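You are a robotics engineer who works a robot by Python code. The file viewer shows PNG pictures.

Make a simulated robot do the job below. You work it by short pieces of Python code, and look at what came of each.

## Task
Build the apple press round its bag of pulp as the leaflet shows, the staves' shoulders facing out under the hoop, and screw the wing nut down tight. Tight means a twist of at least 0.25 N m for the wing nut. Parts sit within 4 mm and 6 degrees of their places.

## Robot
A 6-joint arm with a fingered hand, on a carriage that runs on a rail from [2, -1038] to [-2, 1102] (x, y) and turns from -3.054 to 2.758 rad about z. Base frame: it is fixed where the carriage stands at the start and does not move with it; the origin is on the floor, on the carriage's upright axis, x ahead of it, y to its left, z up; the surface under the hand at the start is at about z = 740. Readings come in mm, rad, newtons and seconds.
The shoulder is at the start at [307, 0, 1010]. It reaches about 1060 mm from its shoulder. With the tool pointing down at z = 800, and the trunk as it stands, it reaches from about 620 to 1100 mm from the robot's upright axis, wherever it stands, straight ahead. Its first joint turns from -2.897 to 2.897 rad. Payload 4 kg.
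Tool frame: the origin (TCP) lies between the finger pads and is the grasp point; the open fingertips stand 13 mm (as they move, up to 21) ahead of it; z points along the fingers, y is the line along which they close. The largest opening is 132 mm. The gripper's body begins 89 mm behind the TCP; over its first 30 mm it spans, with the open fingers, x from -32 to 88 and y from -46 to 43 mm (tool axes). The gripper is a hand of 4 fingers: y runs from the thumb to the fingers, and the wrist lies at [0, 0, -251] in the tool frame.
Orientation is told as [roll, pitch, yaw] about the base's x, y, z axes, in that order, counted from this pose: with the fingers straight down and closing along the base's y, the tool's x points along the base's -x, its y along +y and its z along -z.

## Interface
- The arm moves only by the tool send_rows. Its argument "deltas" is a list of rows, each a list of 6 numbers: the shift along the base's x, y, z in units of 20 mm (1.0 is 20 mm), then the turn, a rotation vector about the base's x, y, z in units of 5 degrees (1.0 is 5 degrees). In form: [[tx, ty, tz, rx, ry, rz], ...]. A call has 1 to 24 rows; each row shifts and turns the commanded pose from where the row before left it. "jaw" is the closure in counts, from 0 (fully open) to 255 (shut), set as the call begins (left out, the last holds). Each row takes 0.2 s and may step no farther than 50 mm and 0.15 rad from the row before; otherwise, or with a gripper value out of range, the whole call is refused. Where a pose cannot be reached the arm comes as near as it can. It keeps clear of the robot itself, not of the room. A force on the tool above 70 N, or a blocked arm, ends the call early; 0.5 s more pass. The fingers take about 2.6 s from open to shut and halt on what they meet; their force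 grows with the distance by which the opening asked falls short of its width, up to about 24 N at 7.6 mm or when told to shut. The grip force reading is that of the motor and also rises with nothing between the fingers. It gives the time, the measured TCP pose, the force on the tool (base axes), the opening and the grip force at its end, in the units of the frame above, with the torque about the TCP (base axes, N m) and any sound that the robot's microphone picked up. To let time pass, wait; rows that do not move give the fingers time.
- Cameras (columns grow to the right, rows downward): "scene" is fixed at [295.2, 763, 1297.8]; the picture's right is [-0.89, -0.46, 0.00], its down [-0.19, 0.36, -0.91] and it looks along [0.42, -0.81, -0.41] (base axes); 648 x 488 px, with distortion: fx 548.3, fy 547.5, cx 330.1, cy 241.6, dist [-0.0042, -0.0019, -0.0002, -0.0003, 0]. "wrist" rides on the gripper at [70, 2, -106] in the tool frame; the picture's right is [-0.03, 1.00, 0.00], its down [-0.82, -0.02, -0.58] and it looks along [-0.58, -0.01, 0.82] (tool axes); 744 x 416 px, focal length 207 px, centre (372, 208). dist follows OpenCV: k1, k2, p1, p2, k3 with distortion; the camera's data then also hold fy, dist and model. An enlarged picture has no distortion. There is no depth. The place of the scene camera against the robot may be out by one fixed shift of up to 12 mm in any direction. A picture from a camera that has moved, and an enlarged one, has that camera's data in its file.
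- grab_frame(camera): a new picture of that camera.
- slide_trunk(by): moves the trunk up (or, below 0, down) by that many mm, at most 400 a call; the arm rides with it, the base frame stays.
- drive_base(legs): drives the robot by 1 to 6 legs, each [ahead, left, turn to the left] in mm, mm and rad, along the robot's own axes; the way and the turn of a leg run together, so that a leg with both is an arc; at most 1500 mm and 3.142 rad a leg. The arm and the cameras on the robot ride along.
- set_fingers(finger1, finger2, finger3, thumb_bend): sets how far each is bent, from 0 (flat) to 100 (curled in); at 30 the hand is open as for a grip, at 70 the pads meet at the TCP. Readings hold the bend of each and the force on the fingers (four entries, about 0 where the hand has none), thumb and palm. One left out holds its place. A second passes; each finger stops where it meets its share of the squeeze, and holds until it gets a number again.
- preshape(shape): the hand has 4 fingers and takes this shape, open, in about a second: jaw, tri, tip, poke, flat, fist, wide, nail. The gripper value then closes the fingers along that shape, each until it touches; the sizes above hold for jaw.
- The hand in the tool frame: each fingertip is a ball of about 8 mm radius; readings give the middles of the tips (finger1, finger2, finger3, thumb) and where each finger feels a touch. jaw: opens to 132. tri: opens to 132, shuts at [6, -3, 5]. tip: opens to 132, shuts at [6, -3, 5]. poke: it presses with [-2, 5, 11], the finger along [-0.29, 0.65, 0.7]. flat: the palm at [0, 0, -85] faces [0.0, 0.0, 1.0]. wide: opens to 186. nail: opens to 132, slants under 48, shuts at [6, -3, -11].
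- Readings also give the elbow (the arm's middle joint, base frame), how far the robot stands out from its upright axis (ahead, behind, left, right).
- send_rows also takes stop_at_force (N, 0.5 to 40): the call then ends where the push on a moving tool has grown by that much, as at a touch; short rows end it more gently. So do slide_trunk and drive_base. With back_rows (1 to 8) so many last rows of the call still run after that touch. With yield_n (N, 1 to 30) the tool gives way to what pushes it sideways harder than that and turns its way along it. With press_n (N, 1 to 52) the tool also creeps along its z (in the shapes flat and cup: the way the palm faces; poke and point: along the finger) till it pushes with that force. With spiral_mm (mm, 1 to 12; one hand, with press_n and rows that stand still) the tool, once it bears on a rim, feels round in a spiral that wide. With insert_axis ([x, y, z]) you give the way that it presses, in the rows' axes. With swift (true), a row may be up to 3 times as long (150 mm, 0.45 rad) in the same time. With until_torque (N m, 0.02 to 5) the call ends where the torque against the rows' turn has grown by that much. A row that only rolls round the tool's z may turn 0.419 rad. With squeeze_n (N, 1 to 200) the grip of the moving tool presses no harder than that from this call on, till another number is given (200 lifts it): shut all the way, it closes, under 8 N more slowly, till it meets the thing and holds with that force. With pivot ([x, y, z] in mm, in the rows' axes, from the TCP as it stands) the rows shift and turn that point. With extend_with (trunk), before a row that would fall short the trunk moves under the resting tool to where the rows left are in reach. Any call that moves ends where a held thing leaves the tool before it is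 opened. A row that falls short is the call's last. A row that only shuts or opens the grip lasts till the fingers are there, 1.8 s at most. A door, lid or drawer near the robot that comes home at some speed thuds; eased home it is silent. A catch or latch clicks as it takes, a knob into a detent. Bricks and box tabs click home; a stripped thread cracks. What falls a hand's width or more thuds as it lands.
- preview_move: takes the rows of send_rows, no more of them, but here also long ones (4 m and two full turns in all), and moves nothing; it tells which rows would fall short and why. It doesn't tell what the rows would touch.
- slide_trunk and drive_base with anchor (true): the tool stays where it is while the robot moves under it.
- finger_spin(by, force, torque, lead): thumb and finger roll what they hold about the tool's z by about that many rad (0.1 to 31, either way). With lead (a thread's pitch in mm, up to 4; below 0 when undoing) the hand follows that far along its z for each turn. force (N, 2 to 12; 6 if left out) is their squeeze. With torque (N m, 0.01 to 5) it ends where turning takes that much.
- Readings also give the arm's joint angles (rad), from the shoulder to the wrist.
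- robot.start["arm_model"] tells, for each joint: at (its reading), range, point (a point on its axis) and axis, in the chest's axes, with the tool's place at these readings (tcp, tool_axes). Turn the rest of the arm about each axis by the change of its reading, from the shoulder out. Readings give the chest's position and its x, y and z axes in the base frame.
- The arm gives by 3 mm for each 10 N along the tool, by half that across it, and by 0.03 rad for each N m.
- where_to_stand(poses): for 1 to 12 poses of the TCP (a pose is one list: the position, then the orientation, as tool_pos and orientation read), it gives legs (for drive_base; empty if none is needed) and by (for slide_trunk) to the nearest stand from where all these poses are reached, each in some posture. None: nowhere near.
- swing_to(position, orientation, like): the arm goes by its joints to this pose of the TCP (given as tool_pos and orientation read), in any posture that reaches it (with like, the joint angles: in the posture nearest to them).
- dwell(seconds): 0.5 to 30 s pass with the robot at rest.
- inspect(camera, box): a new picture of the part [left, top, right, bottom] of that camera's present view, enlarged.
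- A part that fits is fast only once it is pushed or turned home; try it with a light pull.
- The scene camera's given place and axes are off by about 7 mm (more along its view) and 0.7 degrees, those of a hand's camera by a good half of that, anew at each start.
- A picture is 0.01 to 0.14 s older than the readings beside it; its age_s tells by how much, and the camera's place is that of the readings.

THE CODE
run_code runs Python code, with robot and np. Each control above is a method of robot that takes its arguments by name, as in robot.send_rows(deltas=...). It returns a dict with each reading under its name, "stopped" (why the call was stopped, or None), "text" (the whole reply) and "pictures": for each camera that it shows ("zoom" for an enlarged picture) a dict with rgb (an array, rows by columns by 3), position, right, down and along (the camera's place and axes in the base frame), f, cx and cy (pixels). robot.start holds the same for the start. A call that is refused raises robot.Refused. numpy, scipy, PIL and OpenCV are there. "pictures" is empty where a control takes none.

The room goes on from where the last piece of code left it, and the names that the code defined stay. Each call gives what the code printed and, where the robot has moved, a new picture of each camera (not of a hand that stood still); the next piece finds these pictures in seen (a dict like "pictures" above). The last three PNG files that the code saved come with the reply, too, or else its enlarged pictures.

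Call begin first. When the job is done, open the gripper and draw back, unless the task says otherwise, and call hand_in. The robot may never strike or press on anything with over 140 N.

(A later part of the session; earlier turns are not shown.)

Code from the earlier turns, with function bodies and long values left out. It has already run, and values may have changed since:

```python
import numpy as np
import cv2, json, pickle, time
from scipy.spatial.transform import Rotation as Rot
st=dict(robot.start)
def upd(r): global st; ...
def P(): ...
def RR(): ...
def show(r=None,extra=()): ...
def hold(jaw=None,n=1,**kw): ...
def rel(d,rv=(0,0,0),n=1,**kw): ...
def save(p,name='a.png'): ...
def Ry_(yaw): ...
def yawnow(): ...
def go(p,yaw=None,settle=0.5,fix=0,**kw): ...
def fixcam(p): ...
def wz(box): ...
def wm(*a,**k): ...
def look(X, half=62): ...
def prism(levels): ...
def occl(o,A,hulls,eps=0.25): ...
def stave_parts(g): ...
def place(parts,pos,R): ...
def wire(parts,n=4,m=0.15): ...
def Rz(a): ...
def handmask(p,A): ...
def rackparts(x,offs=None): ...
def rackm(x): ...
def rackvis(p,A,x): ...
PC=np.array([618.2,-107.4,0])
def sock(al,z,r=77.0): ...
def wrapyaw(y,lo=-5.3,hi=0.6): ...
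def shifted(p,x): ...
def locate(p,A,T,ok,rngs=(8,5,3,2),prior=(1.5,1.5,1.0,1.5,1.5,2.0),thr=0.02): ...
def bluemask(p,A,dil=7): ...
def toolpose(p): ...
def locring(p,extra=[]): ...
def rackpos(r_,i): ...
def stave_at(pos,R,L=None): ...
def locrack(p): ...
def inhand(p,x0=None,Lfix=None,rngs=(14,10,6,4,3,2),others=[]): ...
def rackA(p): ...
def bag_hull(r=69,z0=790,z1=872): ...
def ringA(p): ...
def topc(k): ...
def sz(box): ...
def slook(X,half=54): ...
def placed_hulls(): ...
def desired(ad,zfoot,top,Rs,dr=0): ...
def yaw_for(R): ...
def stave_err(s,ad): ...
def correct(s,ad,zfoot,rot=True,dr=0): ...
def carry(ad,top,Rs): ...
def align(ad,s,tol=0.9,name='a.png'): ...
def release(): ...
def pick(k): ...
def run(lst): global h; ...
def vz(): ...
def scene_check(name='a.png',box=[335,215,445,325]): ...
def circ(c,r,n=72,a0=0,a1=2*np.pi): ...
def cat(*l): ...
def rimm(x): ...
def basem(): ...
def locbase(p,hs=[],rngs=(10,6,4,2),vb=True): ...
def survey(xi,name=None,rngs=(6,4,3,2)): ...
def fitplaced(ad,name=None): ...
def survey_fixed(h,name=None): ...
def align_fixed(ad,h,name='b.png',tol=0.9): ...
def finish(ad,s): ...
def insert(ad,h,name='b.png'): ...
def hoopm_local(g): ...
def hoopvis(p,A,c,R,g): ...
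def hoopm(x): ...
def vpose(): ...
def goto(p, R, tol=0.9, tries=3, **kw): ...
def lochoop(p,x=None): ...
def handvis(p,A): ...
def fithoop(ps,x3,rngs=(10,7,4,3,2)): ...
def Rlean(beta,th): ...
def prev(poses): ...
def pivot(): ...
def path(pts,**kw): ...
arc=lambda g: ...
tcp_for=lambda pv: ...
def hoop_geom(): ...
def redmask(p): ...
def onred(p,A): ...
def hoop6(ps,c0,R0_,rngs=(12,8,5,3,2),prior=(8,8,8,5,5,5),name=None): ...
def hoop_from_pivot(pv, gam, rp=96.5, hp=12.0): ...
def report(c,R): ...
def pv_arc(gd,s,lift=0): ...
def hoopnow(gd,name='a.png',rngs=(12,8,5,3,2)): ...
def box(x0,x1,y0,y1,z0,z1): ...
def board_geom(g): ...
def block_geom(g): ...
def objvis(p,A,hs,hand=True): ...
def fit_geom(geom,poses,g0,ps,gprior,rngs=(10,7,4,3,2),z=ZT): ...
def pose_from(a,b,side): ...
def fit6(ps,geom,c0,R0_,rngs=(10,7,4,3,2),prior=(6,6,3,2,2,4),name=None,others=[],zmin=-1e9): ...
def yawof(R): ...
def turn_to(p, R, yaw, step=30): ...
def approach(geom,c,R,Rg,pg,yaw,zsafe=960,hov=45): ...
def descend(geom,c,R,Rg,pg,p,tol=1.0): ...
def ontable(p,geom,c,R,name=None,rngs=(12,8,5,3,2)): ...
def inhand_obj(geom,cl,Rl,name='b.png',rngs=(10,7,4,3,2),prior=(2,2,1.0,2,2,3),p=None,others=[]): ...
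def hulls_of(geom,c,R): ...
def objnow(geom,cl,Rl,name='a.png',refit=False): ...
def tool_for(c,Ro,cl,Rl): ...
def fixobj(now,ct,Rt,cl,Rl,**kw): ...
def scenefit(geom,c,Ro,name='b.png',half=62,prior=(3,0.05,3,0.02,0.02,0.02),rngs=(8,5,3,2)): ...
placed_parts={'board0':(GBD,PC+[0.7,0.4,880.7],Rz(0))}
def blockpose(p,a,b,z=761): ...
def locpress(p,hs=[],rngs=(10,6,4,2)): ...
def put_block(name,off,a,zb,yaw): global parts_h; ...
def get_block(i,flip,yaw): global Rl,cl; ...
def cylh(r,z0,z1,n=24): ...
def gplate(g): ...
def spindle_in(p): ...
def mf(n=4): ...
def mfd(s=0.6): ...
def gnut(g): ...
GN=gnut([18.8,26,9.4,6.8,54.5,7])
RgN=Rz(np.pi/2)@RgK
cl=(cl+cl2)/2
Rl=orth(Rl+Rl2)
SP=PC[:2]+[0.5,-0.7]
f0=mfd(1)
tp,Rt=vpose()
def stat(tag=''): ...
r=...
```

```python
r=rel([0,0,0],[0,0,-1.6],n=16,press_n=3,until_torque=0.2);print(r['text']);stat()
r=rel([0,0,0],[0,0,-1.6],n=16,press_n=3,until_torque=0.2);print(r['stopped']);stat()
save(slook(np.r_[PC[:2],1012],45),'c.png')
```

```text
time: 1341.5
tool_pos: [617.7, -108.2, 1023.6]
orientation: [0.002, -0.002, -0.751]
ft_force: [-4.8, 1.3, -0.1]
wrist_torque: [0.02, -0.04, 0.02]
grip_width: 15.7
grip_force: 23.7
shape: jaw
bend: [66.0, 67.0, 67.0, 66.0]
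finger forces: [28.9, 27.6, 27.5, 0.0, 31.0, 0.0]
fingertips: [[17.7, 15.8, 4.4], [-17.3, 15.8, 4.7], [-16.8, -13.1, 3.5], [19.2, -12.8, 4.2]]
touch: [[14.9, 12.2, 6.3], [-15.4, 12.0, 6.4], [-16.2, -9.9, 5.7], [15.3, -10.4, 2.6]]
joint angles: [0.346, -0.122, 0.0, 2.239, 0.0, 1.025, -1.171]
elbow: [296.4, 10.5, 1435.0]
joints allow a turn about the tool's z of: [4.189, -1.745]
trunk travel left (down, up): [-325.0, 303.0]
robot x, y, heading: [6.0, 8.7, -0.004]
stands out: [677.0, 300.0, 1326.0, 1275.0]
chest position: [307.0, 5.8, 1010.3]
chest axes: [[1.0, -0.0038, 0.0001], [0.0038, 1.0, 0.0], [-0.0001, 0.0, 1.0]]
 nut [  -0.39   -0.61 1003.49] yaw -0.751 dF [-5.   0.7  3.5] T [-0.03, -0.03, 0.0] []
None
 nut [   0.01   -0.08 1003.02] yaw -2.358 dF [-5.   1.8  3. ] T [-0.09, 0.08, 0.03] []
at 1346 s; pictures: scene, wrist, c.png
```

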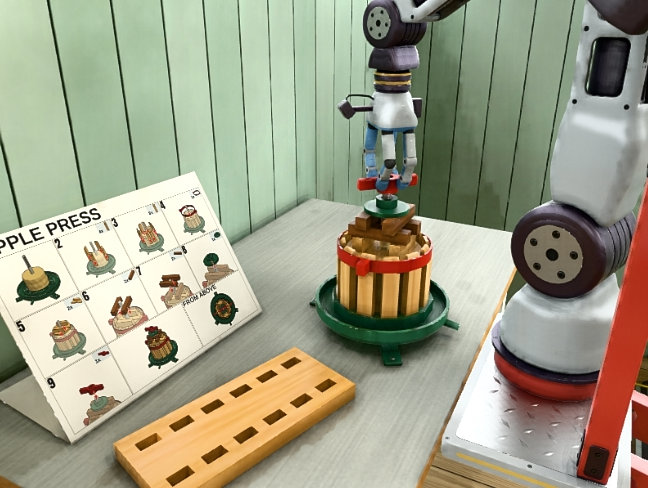

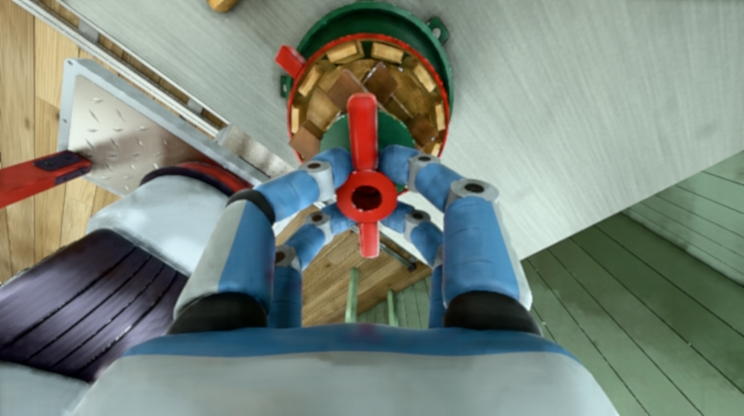

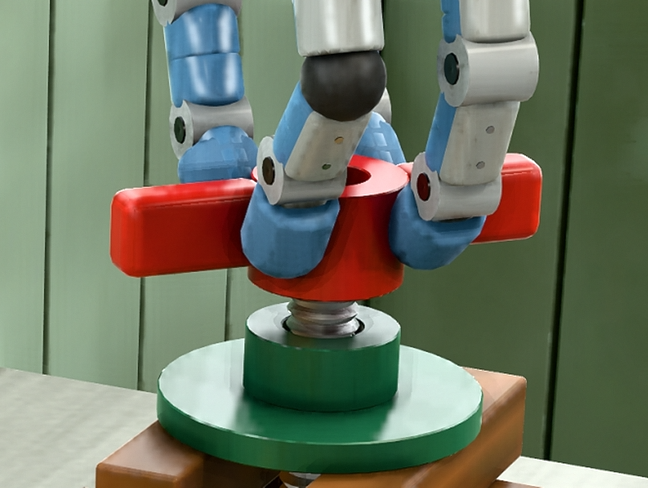

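```python
rel([-0.9,0.3,0],n=1);stat()
r=rel([0,0,0],[0,0,-2.35],n=20,press_n=2,until_torque=0.2);print(r['stopped']);f=stat()
a=slook(np.r_[PC[:2],1005],45)
r=rel([0,0,3],n=5,stop_at_force=6);print(r['stopped']);stat()
b=slook(np.r_[PC[:2],1005],45)
save(np.hstack([a['rgb'],b['rgb']]),'c.png')
```

```text
nut [  -0.09   -0.02 1003.03] yaw -2.358 dF [-1.9  2.6  2.8] T [-0.06, 0.01, 0.06] []
None
 nut [  -0.84   -0.62 1001.95] yaw -4.704 dF [ 0.5  0.2 -0.6] T [0.07, 0.03, 0.0] []
stopped in row 5: the force on the tool changed by as much as was asked; the commanded pose now lies on the row's line, as far along as the tool got
 nut [  -0.93   -0.65 1001.97] yaw -4.704 dF [ 1.4  0.8 -0.6] T [0.08, 0.03, 0.0] []
at 1355 s; pictures: scene, wrist, c.png
```

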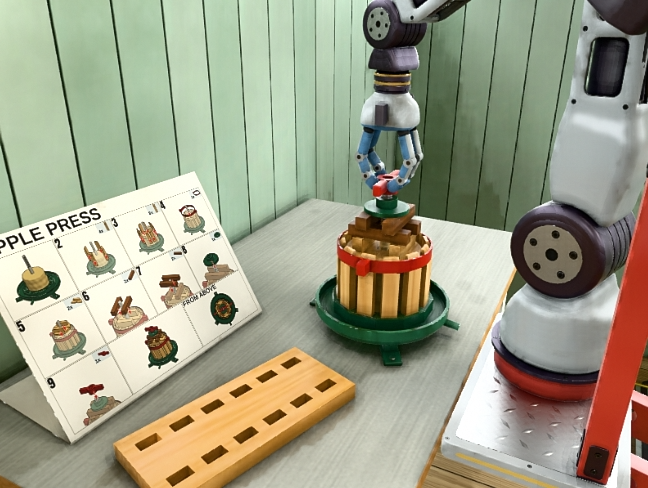

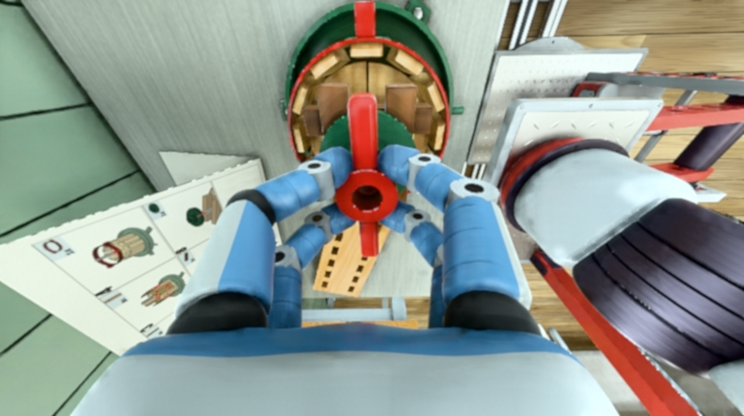

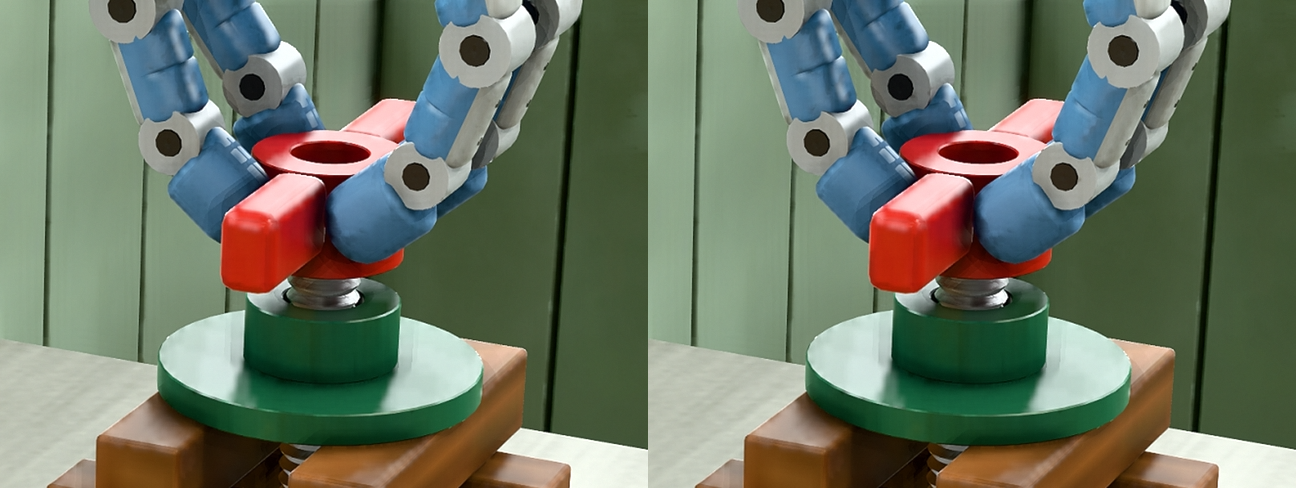

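```python
def regrip(dy=np.pi):
    tp0,_=vpose();y0=yawnow()
    hold(0,n=3);hold(n=3)
    assert st['grip_width']>125, st['grip_width']
    r=rel([0,0,0],[0,0,dy],n=int(np.ceil(abs(dy)/0.3)),until_torque=0.15)
    if r['stopped']: print('STOP',r['stopped']);return False
    upd(robot.dwell(seconds=0.5))
    return True
def nutfit(z,name='a.png'):
    p=wm(126,0,2,2);tp,Rt=toolpose(p)
    c,R,e,n=fit6([p],GN,np.r_[tp[:2],z],Rz(yawnow()+np.pi/2),(12,8,5,3,2),(3,3,0.03,0.005,0.005,5),name)
    print(' nut in tool',Rt.T@(c-tp),'dyaw',np.degrees(Rot.from_matrix(R@RgN@Rt.T).as_rotvec()),e,n,'abs',c-PC);return c,R,tp,Rt
print(regrip())
c,R,tp,Rt=nutfit(1001.4)
save(slook(np.r_[PC[:2],1000],45),'c.png')
```

```text
True
 nut in tool [ 1.34 -0.01 21.4 ] dyaw [0.04 0.27 0.08] 0.39 68 abs [  -1.23   -0.38 1001.4 ]
at 1362 s; pictures: scene, wrist, a.png, c.png
```

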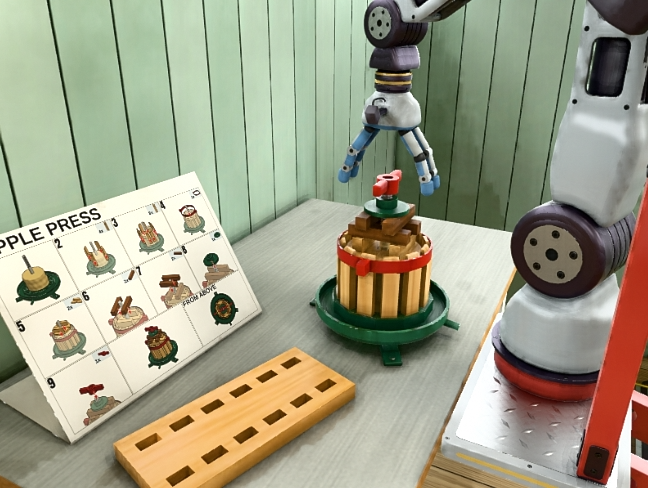

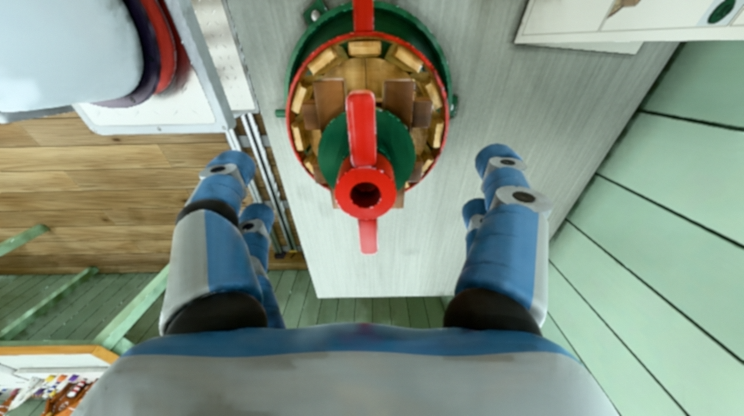

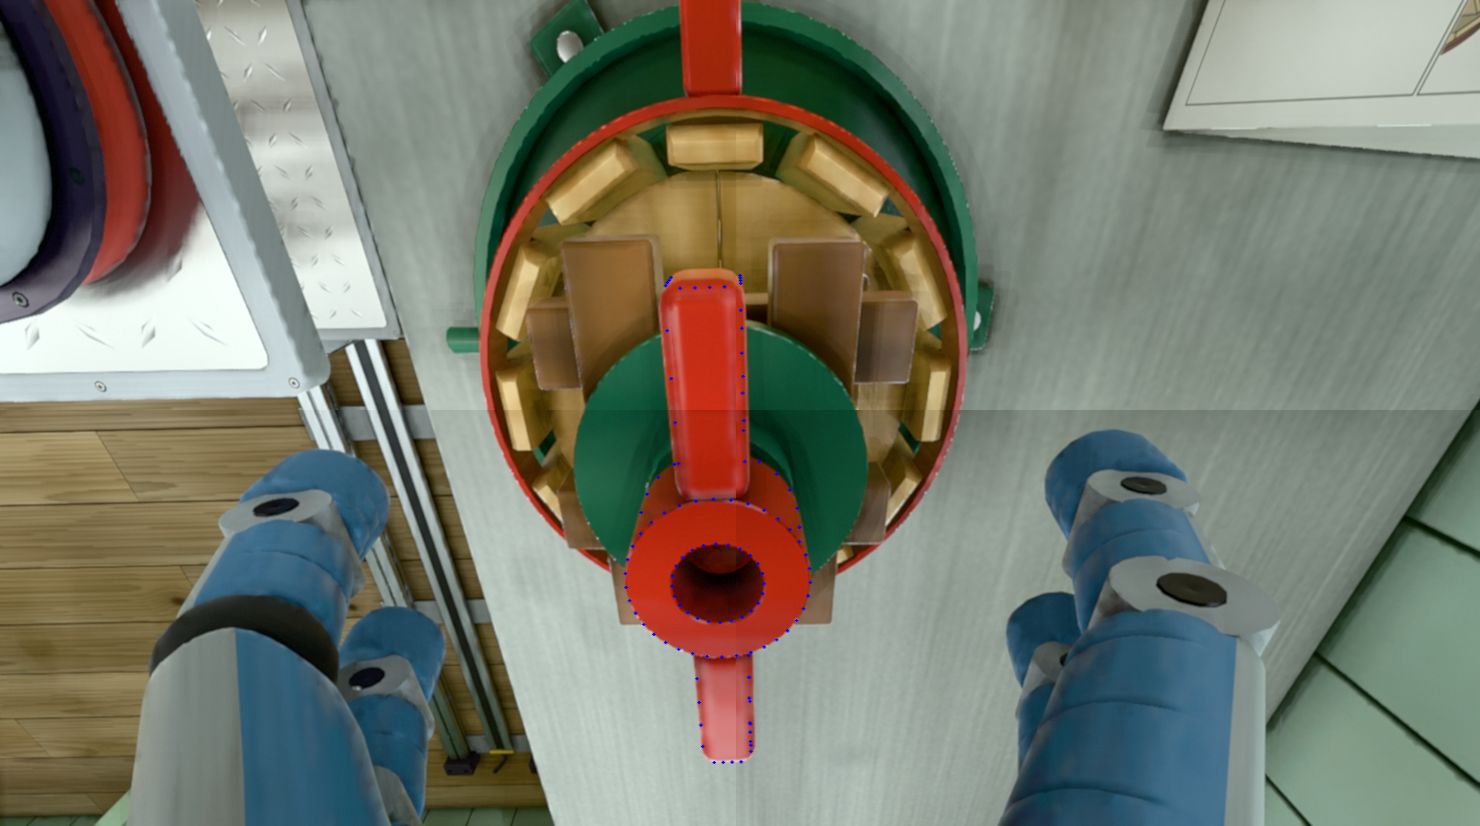

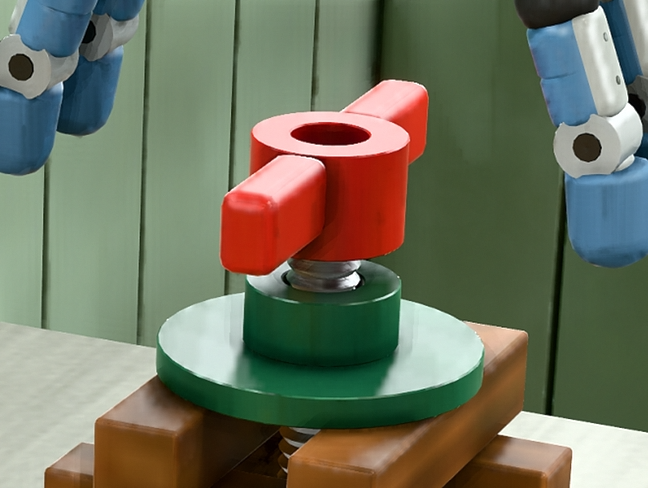

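```python
f0=np.zeros(3);zn=1001.4
def centre(c,tp,dz=21):
    d=c+[0,0,dz]-tp
    if np.linalg.norm(d)>0.8: rel(d,n=1);upd(robot.dwell(seconds=0.4))
def stroke(a=np.pi,tq=0.15,n=16):
    global zn
    y0=yawnow()
    r=rel([0,0,-4*a/(2*np.pi)],[0,0,-a],n=n,until_torque=tq)
    if r['stopped']: print(r['stopped'],r['wrist_torque'])
    stat();zn-=4*(y0-yawnow())/(2*np.pi);print('  zn',round(zn,2),st['finger forces'])
    return r
for k in range(3):
    centre(c,tp)
    hold(255,n=4,squeeze_n=14);hold(n=2);stat('grip')
    r=stroke()
    if r['stopped']: break
    if not regrip(-1.56-yawnow() if abs(-1.56-yawnow()-np.pi)<0.02 else np.pi): break
    c,R,tp,Rt=nutfit(zn)
save(slook(np.r_[PC[:2],995],45),'c.png')
```

```text
Traceback (most recent call last):
  File "code125", line 13, in <module>
    centre(c,tp)
    ~~~~~~^^^^^^
  File "code125", line 4, in centre
    if np.linalg.norm(d)>0.8: rel(d,n=1);upd(robot.dwell(seconds=0.4))
                                             ~~~~~~~~~~~^^^^^^^^^^^^^
Refused: 0.4 is not a number from 0.5 to 30
at 1362 s; pictures: scene, wrist
```

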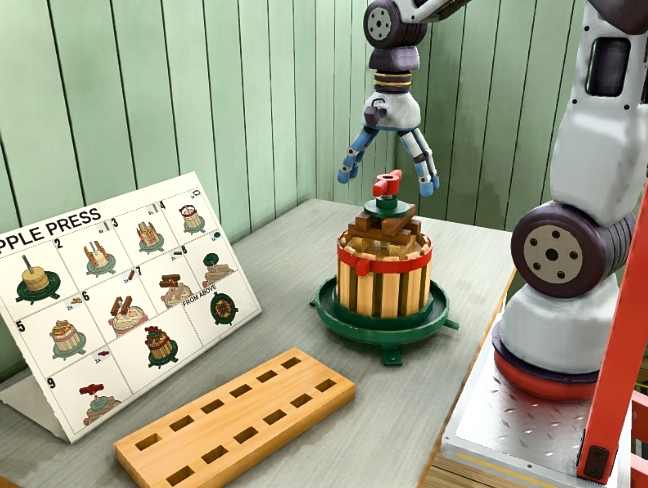

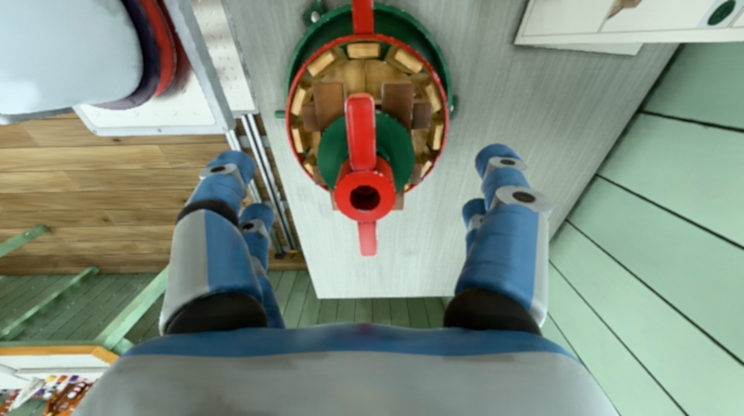

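```python
def centre(c,tp,dz=21):
    d=c+[0,0,dz]-tp
    if np.linalg.norm(d)>0.8: rel(d,n=1);upd(robot.dwell(seconds=0.5))
upd(robot.dwell(seconds=0.5));c,R,tp,Rt=nutfit(zn)
for k in range(3):
    centre(c,tp)
    hold(255,n=4,squeeze_n=14);hold(n=2);stat('grip')
    r=stroke()
    if r['stopped']: break
    if not regrip(): break
    c,R,tp,Rt=nutfit(zn)
save(slook(np.r_[PC[:2],995],45),'c.png')
```

```text
nut in tool [-0.14 -0.38 20.61] dyaw [0.05 0.12 1.21] 0.23 71 abs [  -0.67    0.61 1001.4 ]
grip nut [   1.32    0.74 1001.29] yaw -1.568 dF [ 2.6 -0.9  0.2] T [0.03, -0.07, -0.02] []
 nut [ -1.34  -0.33 999.53] yaw -4.703 dF [-4.8 -3.8 -0.3] T [-0.03, 0.07, 0.03] []
  zn 999.4 [18.0, 13.9, 14.5, 0.1, 11.9, 0.0]
 nut in tool [-0.47 -0.92 20.18] dyaw [0.1  0.1  0.69] 0.29 61 abs [ -0.28   1.04 999.4 ]
grip nut [  1.03  -0.18 999.69] yaw -1.564 dF [ 1.1 -0.5  0.1] T [0.01, -0.04, -0.02] []
 nut [ -1.37   0.5  998.23] yaw -4.709 dF [ 1.5 -2.3  0.2] T [0.01, -0.01, 0.03] []
  zn 997.4 [15.3, 13.4, 15.5, 0.0, 13.9, 0.0]
 nut in tool [-0.56  1.38 22.13] dyaw [0.3  0.09 1.09] 0.46 56 abs [  0.12  -0.37 997.4 ]
grip nut [  1.58  -0.08 997.27] yaw -1.566 dF [-0.1  0.5 -2.6] T [-0.04, -0.02, 0.0] []
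 nut [ -0.79   0.02 995.84] yaw -4.712 dF [-2.8  1.7 -0.3] T [0.02, 0.04, 0.06] []
  zn 995.4 [16.9, 15.4, 17.4, 0.1, 13.3, 0.0]
 nut in tool [ 0.15 -1.04 20.17] dyaw [0.01 0.03 1.42] 0.39 63 abs [  0.6    0.57 995.4 ]
at 1420 s; pictures: scene, wrist, a.png, c.png
```

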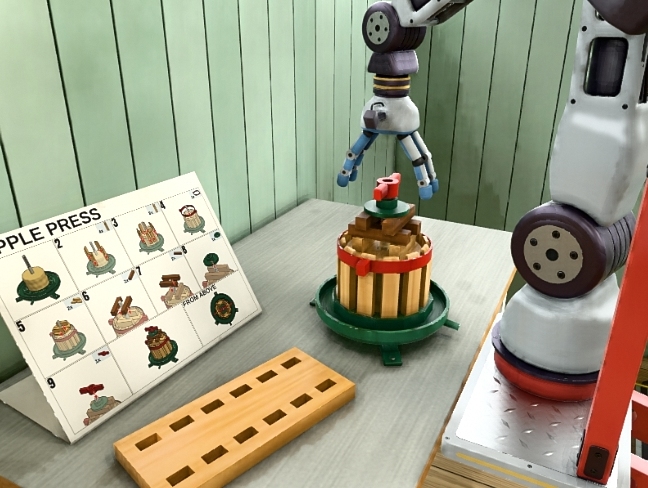

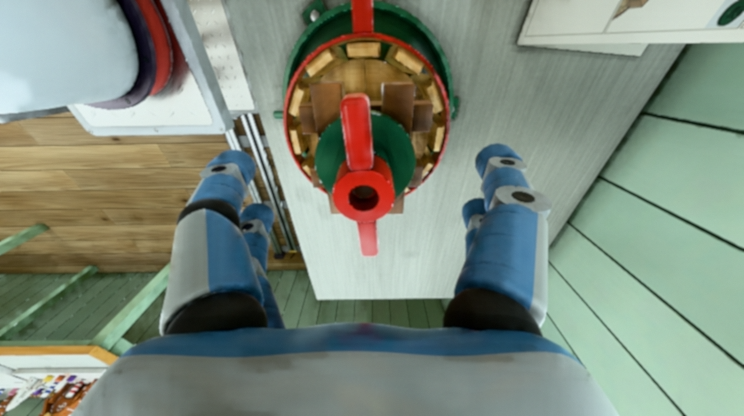

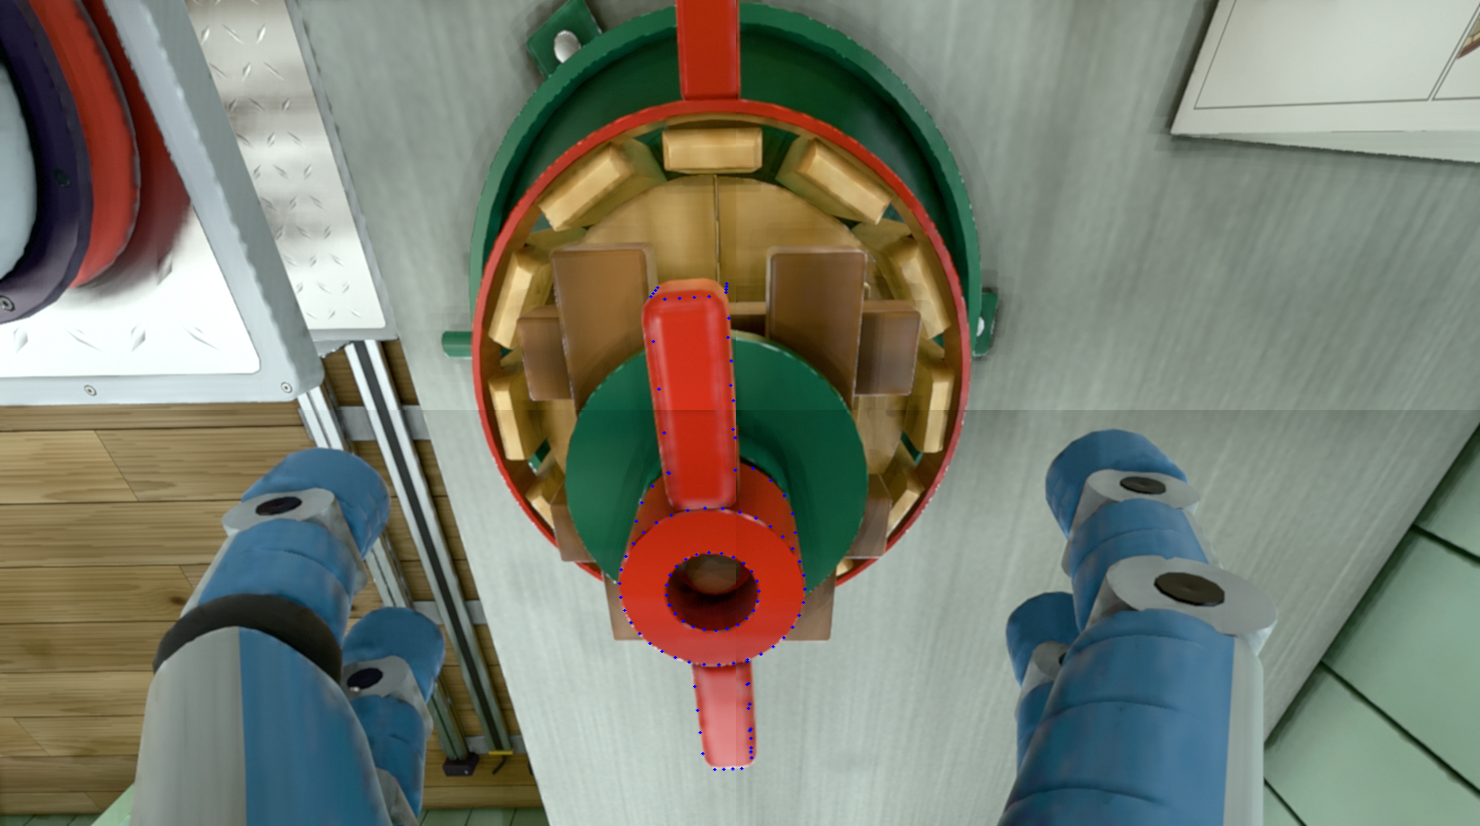

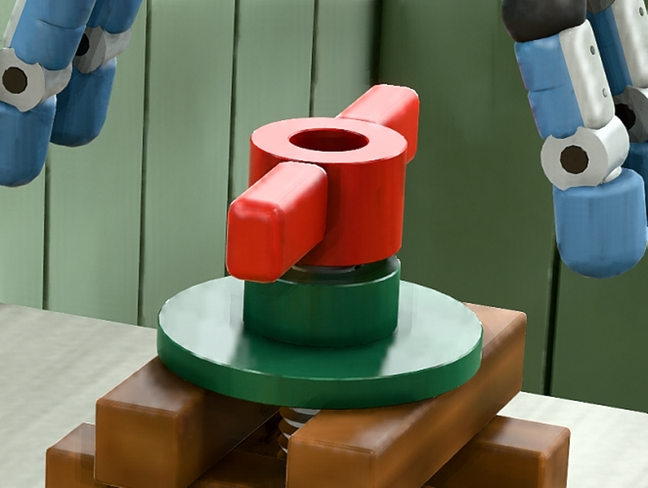

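```python
refA=slook(np.r_[PC[:2],945],70)
for k in range(2):
    centre(c,tp)
    hold(255,n=4,squeeze_n=20);hold(n=2);stat('grip')
    r=stroke(n=24,tq=0.13)
    if r['stopped']: break
    if not regrip(): break
    c,R,tp,Rt=nutfit(zn)
save(slook(np.r_[PC[:2],990],45),'c.png')
```

```text
grip nut [ -0.22  -0.01 996.42] yaw -1.562 dF [ 2.8  1.3 -3.1] T [-0.01, -0.02, 0.05] []
 nut [ -0.92  -0.27 994.76] yaw -4.709 dF [ 3.1 -0.2 -0.3] T [0.02, 0.03, 0.05] []
  zn 993.4 [20.8, 19.2, 23.1, 0.0, 21.5, 0.1]
 nut in tool [-1.1   0.28 21.87] dyaw [0.09 0.14 1.56] 0.34 50 abs [  1.07  -0.03 993.4 ]
grip nut [  1.64  -0.53 993.18] yaw -1.568 dF [ 1.6 -0.2  0.3] T [-0.02, 0.05, 0.0] []
 nut [ -2.06   1.2  990.65] yaw -4.712 dF [-2.4  6.6  0.2] T [0.07, 0.01, 0.04] []
  zn 991.39 [19.7, 22.7, 22.3, 0.0, 18.0, 0.0]
 nut in tool [ 0.46  0.51 21.77] dyaw [0.25 0.05 0.65] 0.31 56 abs [  1.1   -0.94 991.39]
at 1463 s; pictures: scene, wrist, a.png, c.png
```

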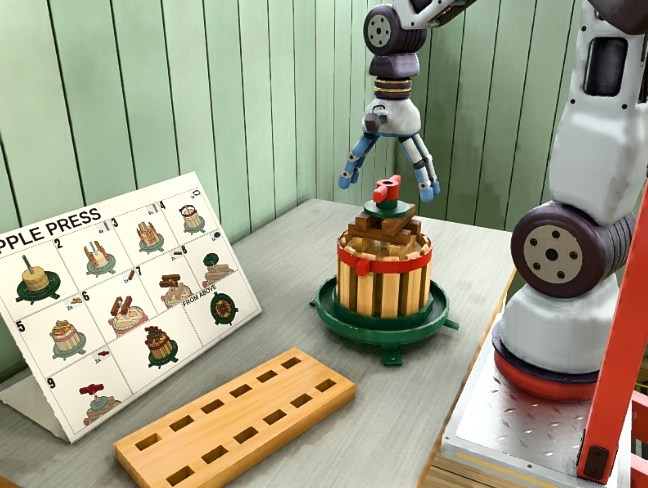

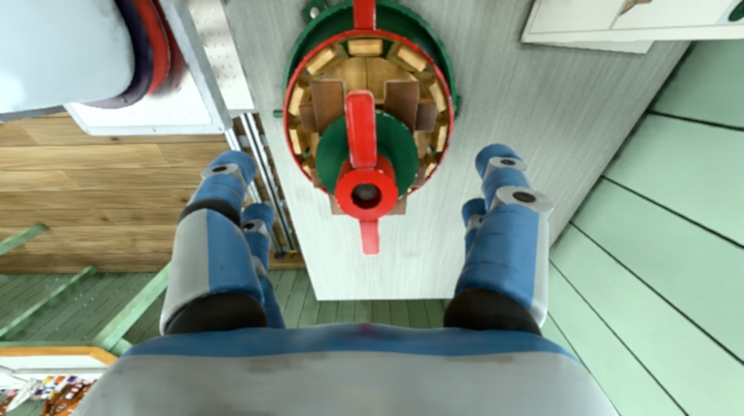

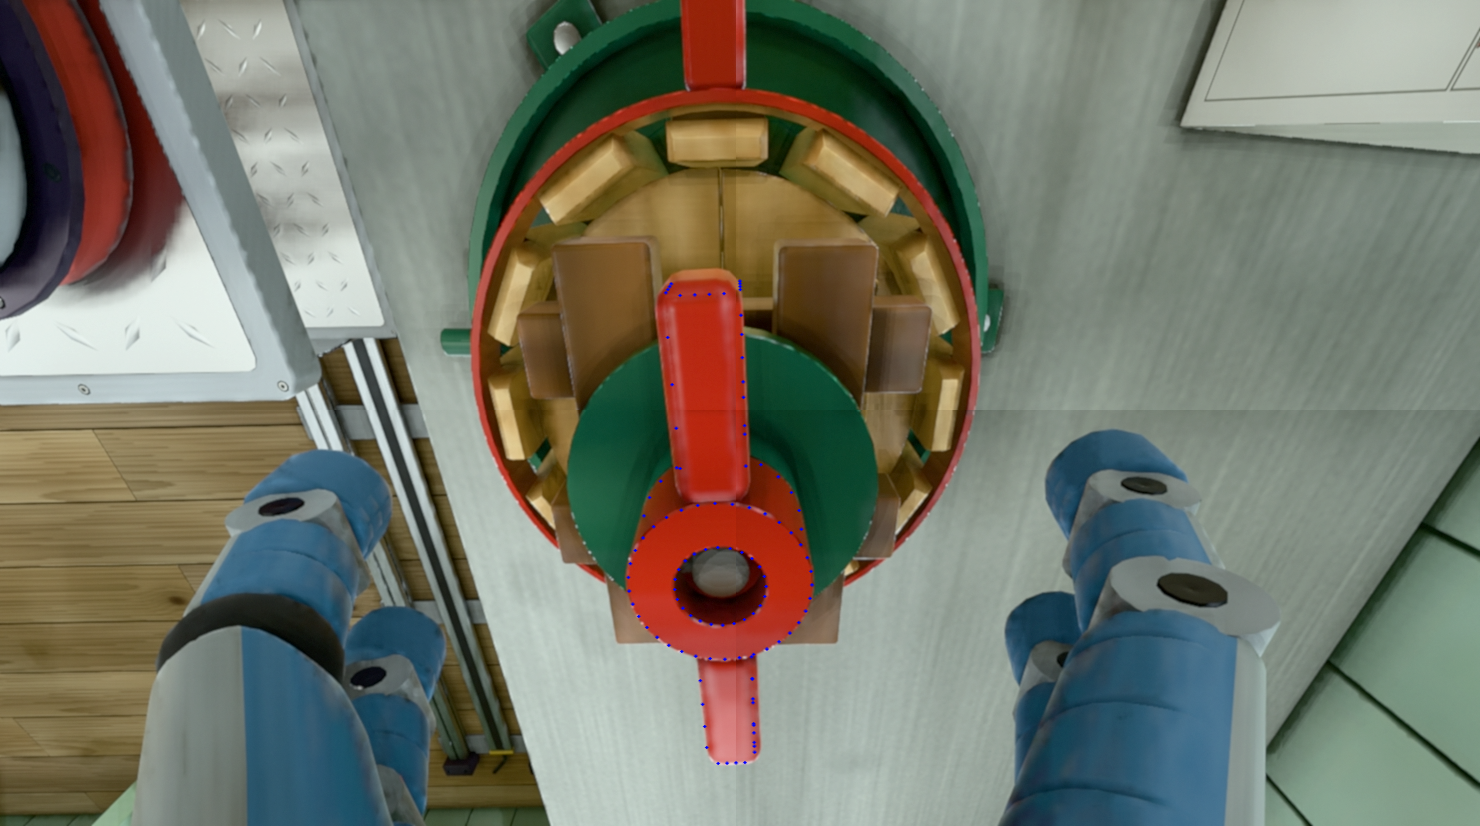

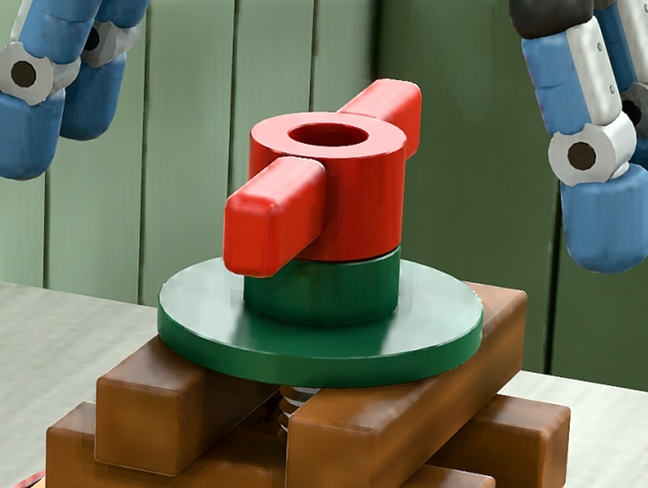

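```python
centre(c,tp)
hold(255,n=4,squeeze_n=200);hold(n=4);stat('grip')
def tq(n=4):
    v=[]
    for i in range(n):
        hold(n=1);v.append(st['wrist_torque'])
    return np.round(np.mean(v,0),3)
print(tq())
for k in range(6):
    y0=yawnow()
    r=rel([0,0,-4*0.5/(2*np.pi)],[0,0,-0.5],n=10,until_torque=0.12)
    zn-=4*(y0-yawnow())/(2*np.pi);T=r['wrist_torque']
    print(round(yawnow(),3),round(zn,2),T,r['ft_force'],r['stopped'])
    if r['stopped'] or T[2]>0.14: break
print(tq())
save(slook(np.r_[PC[:2],990],45),'c.png')
```

```text
grip nut [  1.95  -1.05 989.31] yaw -1.563 dF [ 0.4 -0.7 -0. ] T [-0.05, 0.02, 0.05] []
[-0.03  0.   -0.01]
-2.065 991.08 [-0.04, -0.03, 0.05] [2.8, 2.1, 0.5] None
-2.558 990.76 [-0.02, 0.01, 0.16] [-1.5, -2.1, 0.5] stopped in row 10: the torque grew by the amount asked; the commanded pose is now the measured one
[-0.03  0.    0.12]
at 1482 s; pictures: scene, wrist, c.png
```

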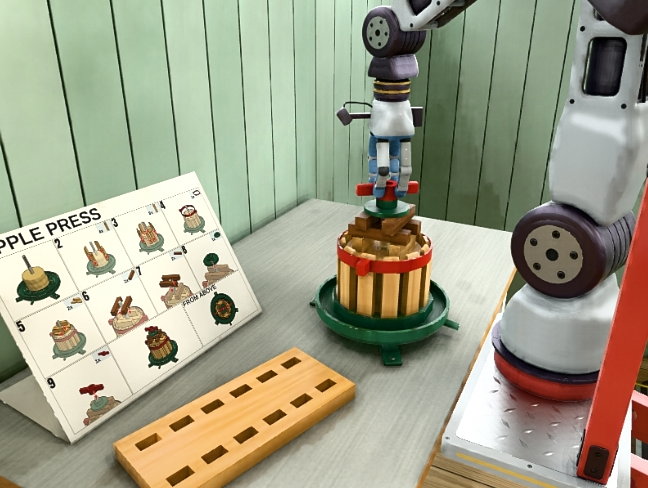

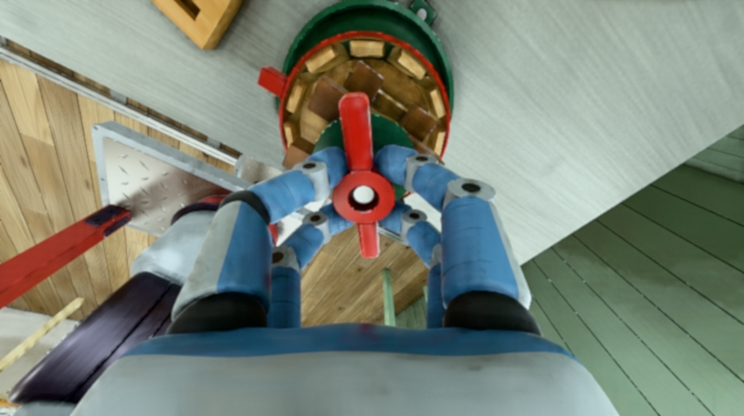

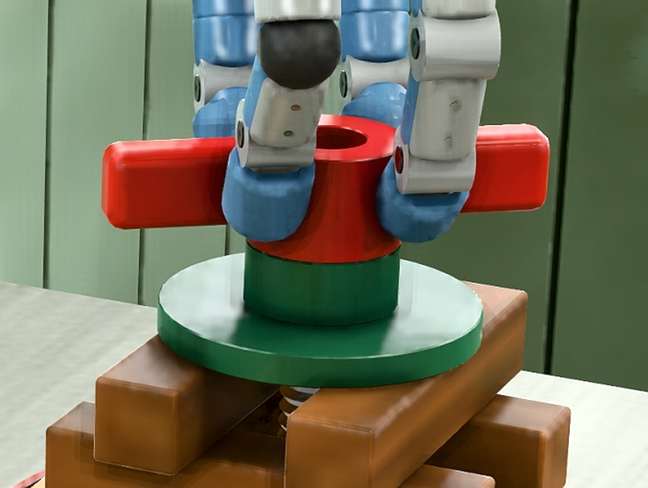

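```python
log=[]
for k in range(14):
    r=rel([0,0,-0.025],[0,0,-0.04],n=2,until_torque=0.2)
    T=tq(3);log.append((yawnow(),T[2]));print(round(yawnow(),3),r['wrist_torque'],T,st['ft_force'],st['finger forces'],r['stopped'])
    if 'crack' in r['text'] or T[2]>0.33: break
print(st['text'])
b=slook(np.r_[PC[:2],945],70);save(np.hstack([refA['rgb'],b['rgb']]),'c.png')
```

```text
-2.6 [-0.06, 0.04, 0.14] [-0.05 -0.01  0.15] [0.0, -3.1, -0.9] [27.2, 25.4, 28.7, 0.0, 25.1, 0.0] None
-2.635 [-0.02, 0.03, 0.22] [-0.01 -0.01  0.16] [0.8, -3.9, 0.4] [28.0, 26.1, 29.3, 0.0, 25.0, 0.1] None
-2.67 [-0.04, 0.0, 0.22] [-0.05  0.02  0.2 ] [-2.1, -5.4, -0.2] [27.9, 27.4, 30.7, 0.0, 25.0, 0.0] None
-2.718 [0.02, -0.01, 0.26] [-0.02 -0.01  0.22] [2.0, -2.7, 0.3] [29.0, 26.7, 29.6, 0.1, 25.5, 0.0] None
-2.752 [-0.06, -0.02, 0.3] [-0.04  0.01  0.23] [-1.9, -2.9, -0.5] [28.2, 26.3, 31.4, 0.0, 26.2, 0.0] None
-2.788 [-0.06, 0.03, 0.31] [-0.04  0.02  0.26] [-1.9, -2.5, -0.3] [28.5, 26.3, 31.6, 0.0, 26.0, 0.0] None
-2.835 [-0.02, -0.02, 0.35] [-0.01  0.01  0.29] [0.3, -0.9, -0.6] [30.5, 26.5, 32.2, 0.1, 26.2, 0.1] None
-2.873 [-0.04, -0.04, 0.36] [-0.03  0.01  0.33] [-3.2, -1.7, 0.3] [30.0, 26.7, 33.4, 0.1, 25.9, 0.0] None
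time: 1506.0
tool_pos: [619.2, -108.4, 1009.4]
orientation: [0.005, -0.011, -2.873]
ft_force: [-3.2, -1.7, 0.3]
mean force: [-2.93, -2.63, -0.17]
wrist_torque: [-0.02, 0.0, 0.31]
grip_width: 17.9
grip_force: 24.0
shape: jaw
bend: [67.0, 68.0, 66.0, 64.0]
finger forces: [30.0, 26.7, 33.4, 0.1, 25.9, 0.0]
fingertips: [[17.5, 12.8, 4.6], [-18.5, 13.2, 3.1], [-18.4, -14.7, 5.2], [18.2, -15.8, 4.1]]
touch: [[15.4, 9.8, 6.9], [-15.9, 10.5, 5.0], [-15.1, -12.4, 5.8], [15.5, -11.1, 5.0]]
joint angles: [0.339, -0.099, 0.0, 2.258, -0.012, 0.988, 0.965]
elbow: [306.0, 5.5, 1436.6]
joints allow a turn about the tool's z of: [1.92, -3.84]
trunk travel left (down, up): [-325.0, 303.0]
robot x, y, heading: [6.0, 8.7, -0.004]
stands out: [714.0, 300.0, 1326.0, 1275.0]
chest position: [307.1, 5.7, 1010.3]
chest axes: [[1.0, -0.0038, 0.0], [0.0038, 1.0, 0.0001], [0.0, -0.0001, 1.0]]
at 1506 s; pictures: scene, wrist, c.png
```

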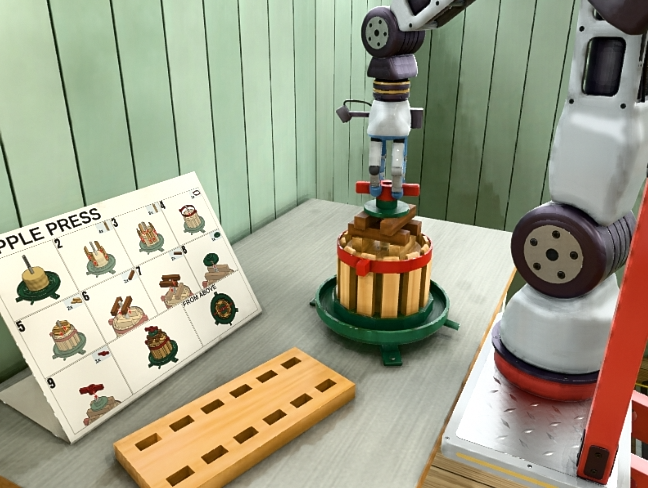

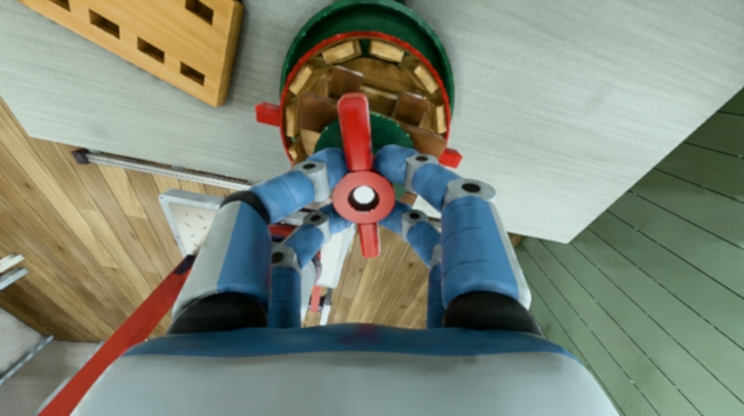

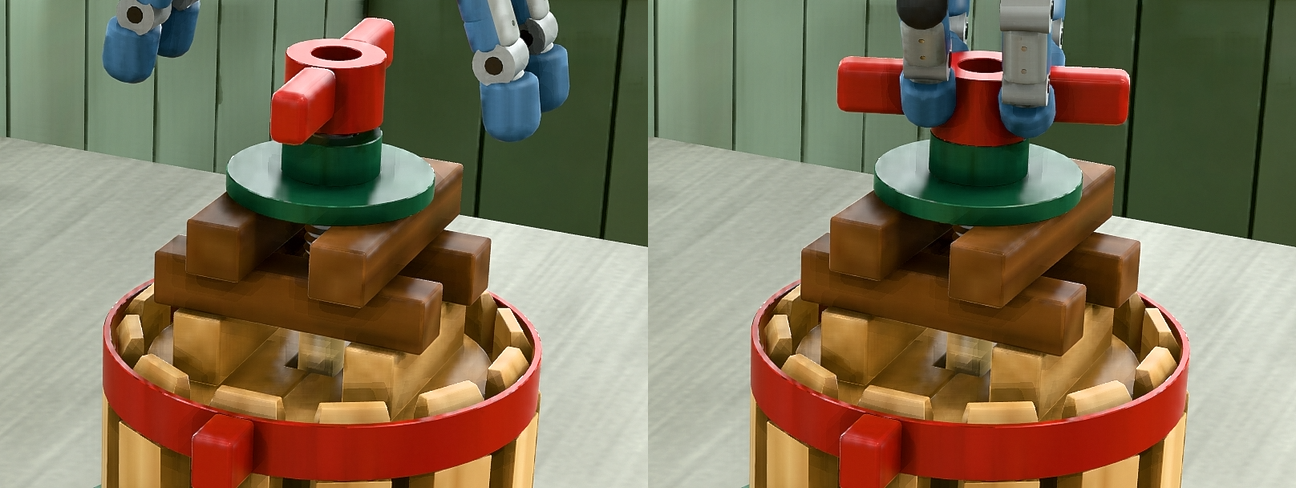

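```python
hold(0,n=3);hold(n=3);show()
refB=slook(np.r_[PC[:2],945],70)
names=['L1a','L1b','L2a','L2b']
for k,v in placed_parts.items(): print(k,v[1]-PC,round(np.degrees(yawof(v[2])),2))
rel([0,0,45],n=3);upd(robot.dwell(seconds=0.5))
refC=slook(np.r_[PC[:2],945],70)
g=lambda p:cv2.cvtColor(p['rgb'],cv2.COLOR_RGB2GRAY)
im=np.dstack([g(refA),g(refC),g(refC)]);save(cv2.resize(im,None,fx=2,fy=2,interpolation=cv2.INTER_CUBIC),'c.png')
p=wm(126,0,2,2);save(p,'a.png')
```

```text
t 1509.9 pos [619.1, -107.3, 1010.3] ori [0.006, -0.009, -2.881] F [-0.9, 0.6, -0.2] T [-0.02, 0.03, 0.0] w 131.6 gf 0.2 stop None
board0 [  0.7   0.4 880.7] 0.0
board1 [ -0.1   0.8 880.6] 180.0
L1b [ -1.06 -26.4  923.  ] -90.37
L1a [  0.89  27.14 923.  ] 90.06
L2b [-25.02   0.26 945.  ] -179.7
L2a [ 24.22  -1.23 945.  ] -0.18
plate [  0.   0. 967.] 0.0
at 1511 s; pictures: scene, wrist, c.png, a.png
```

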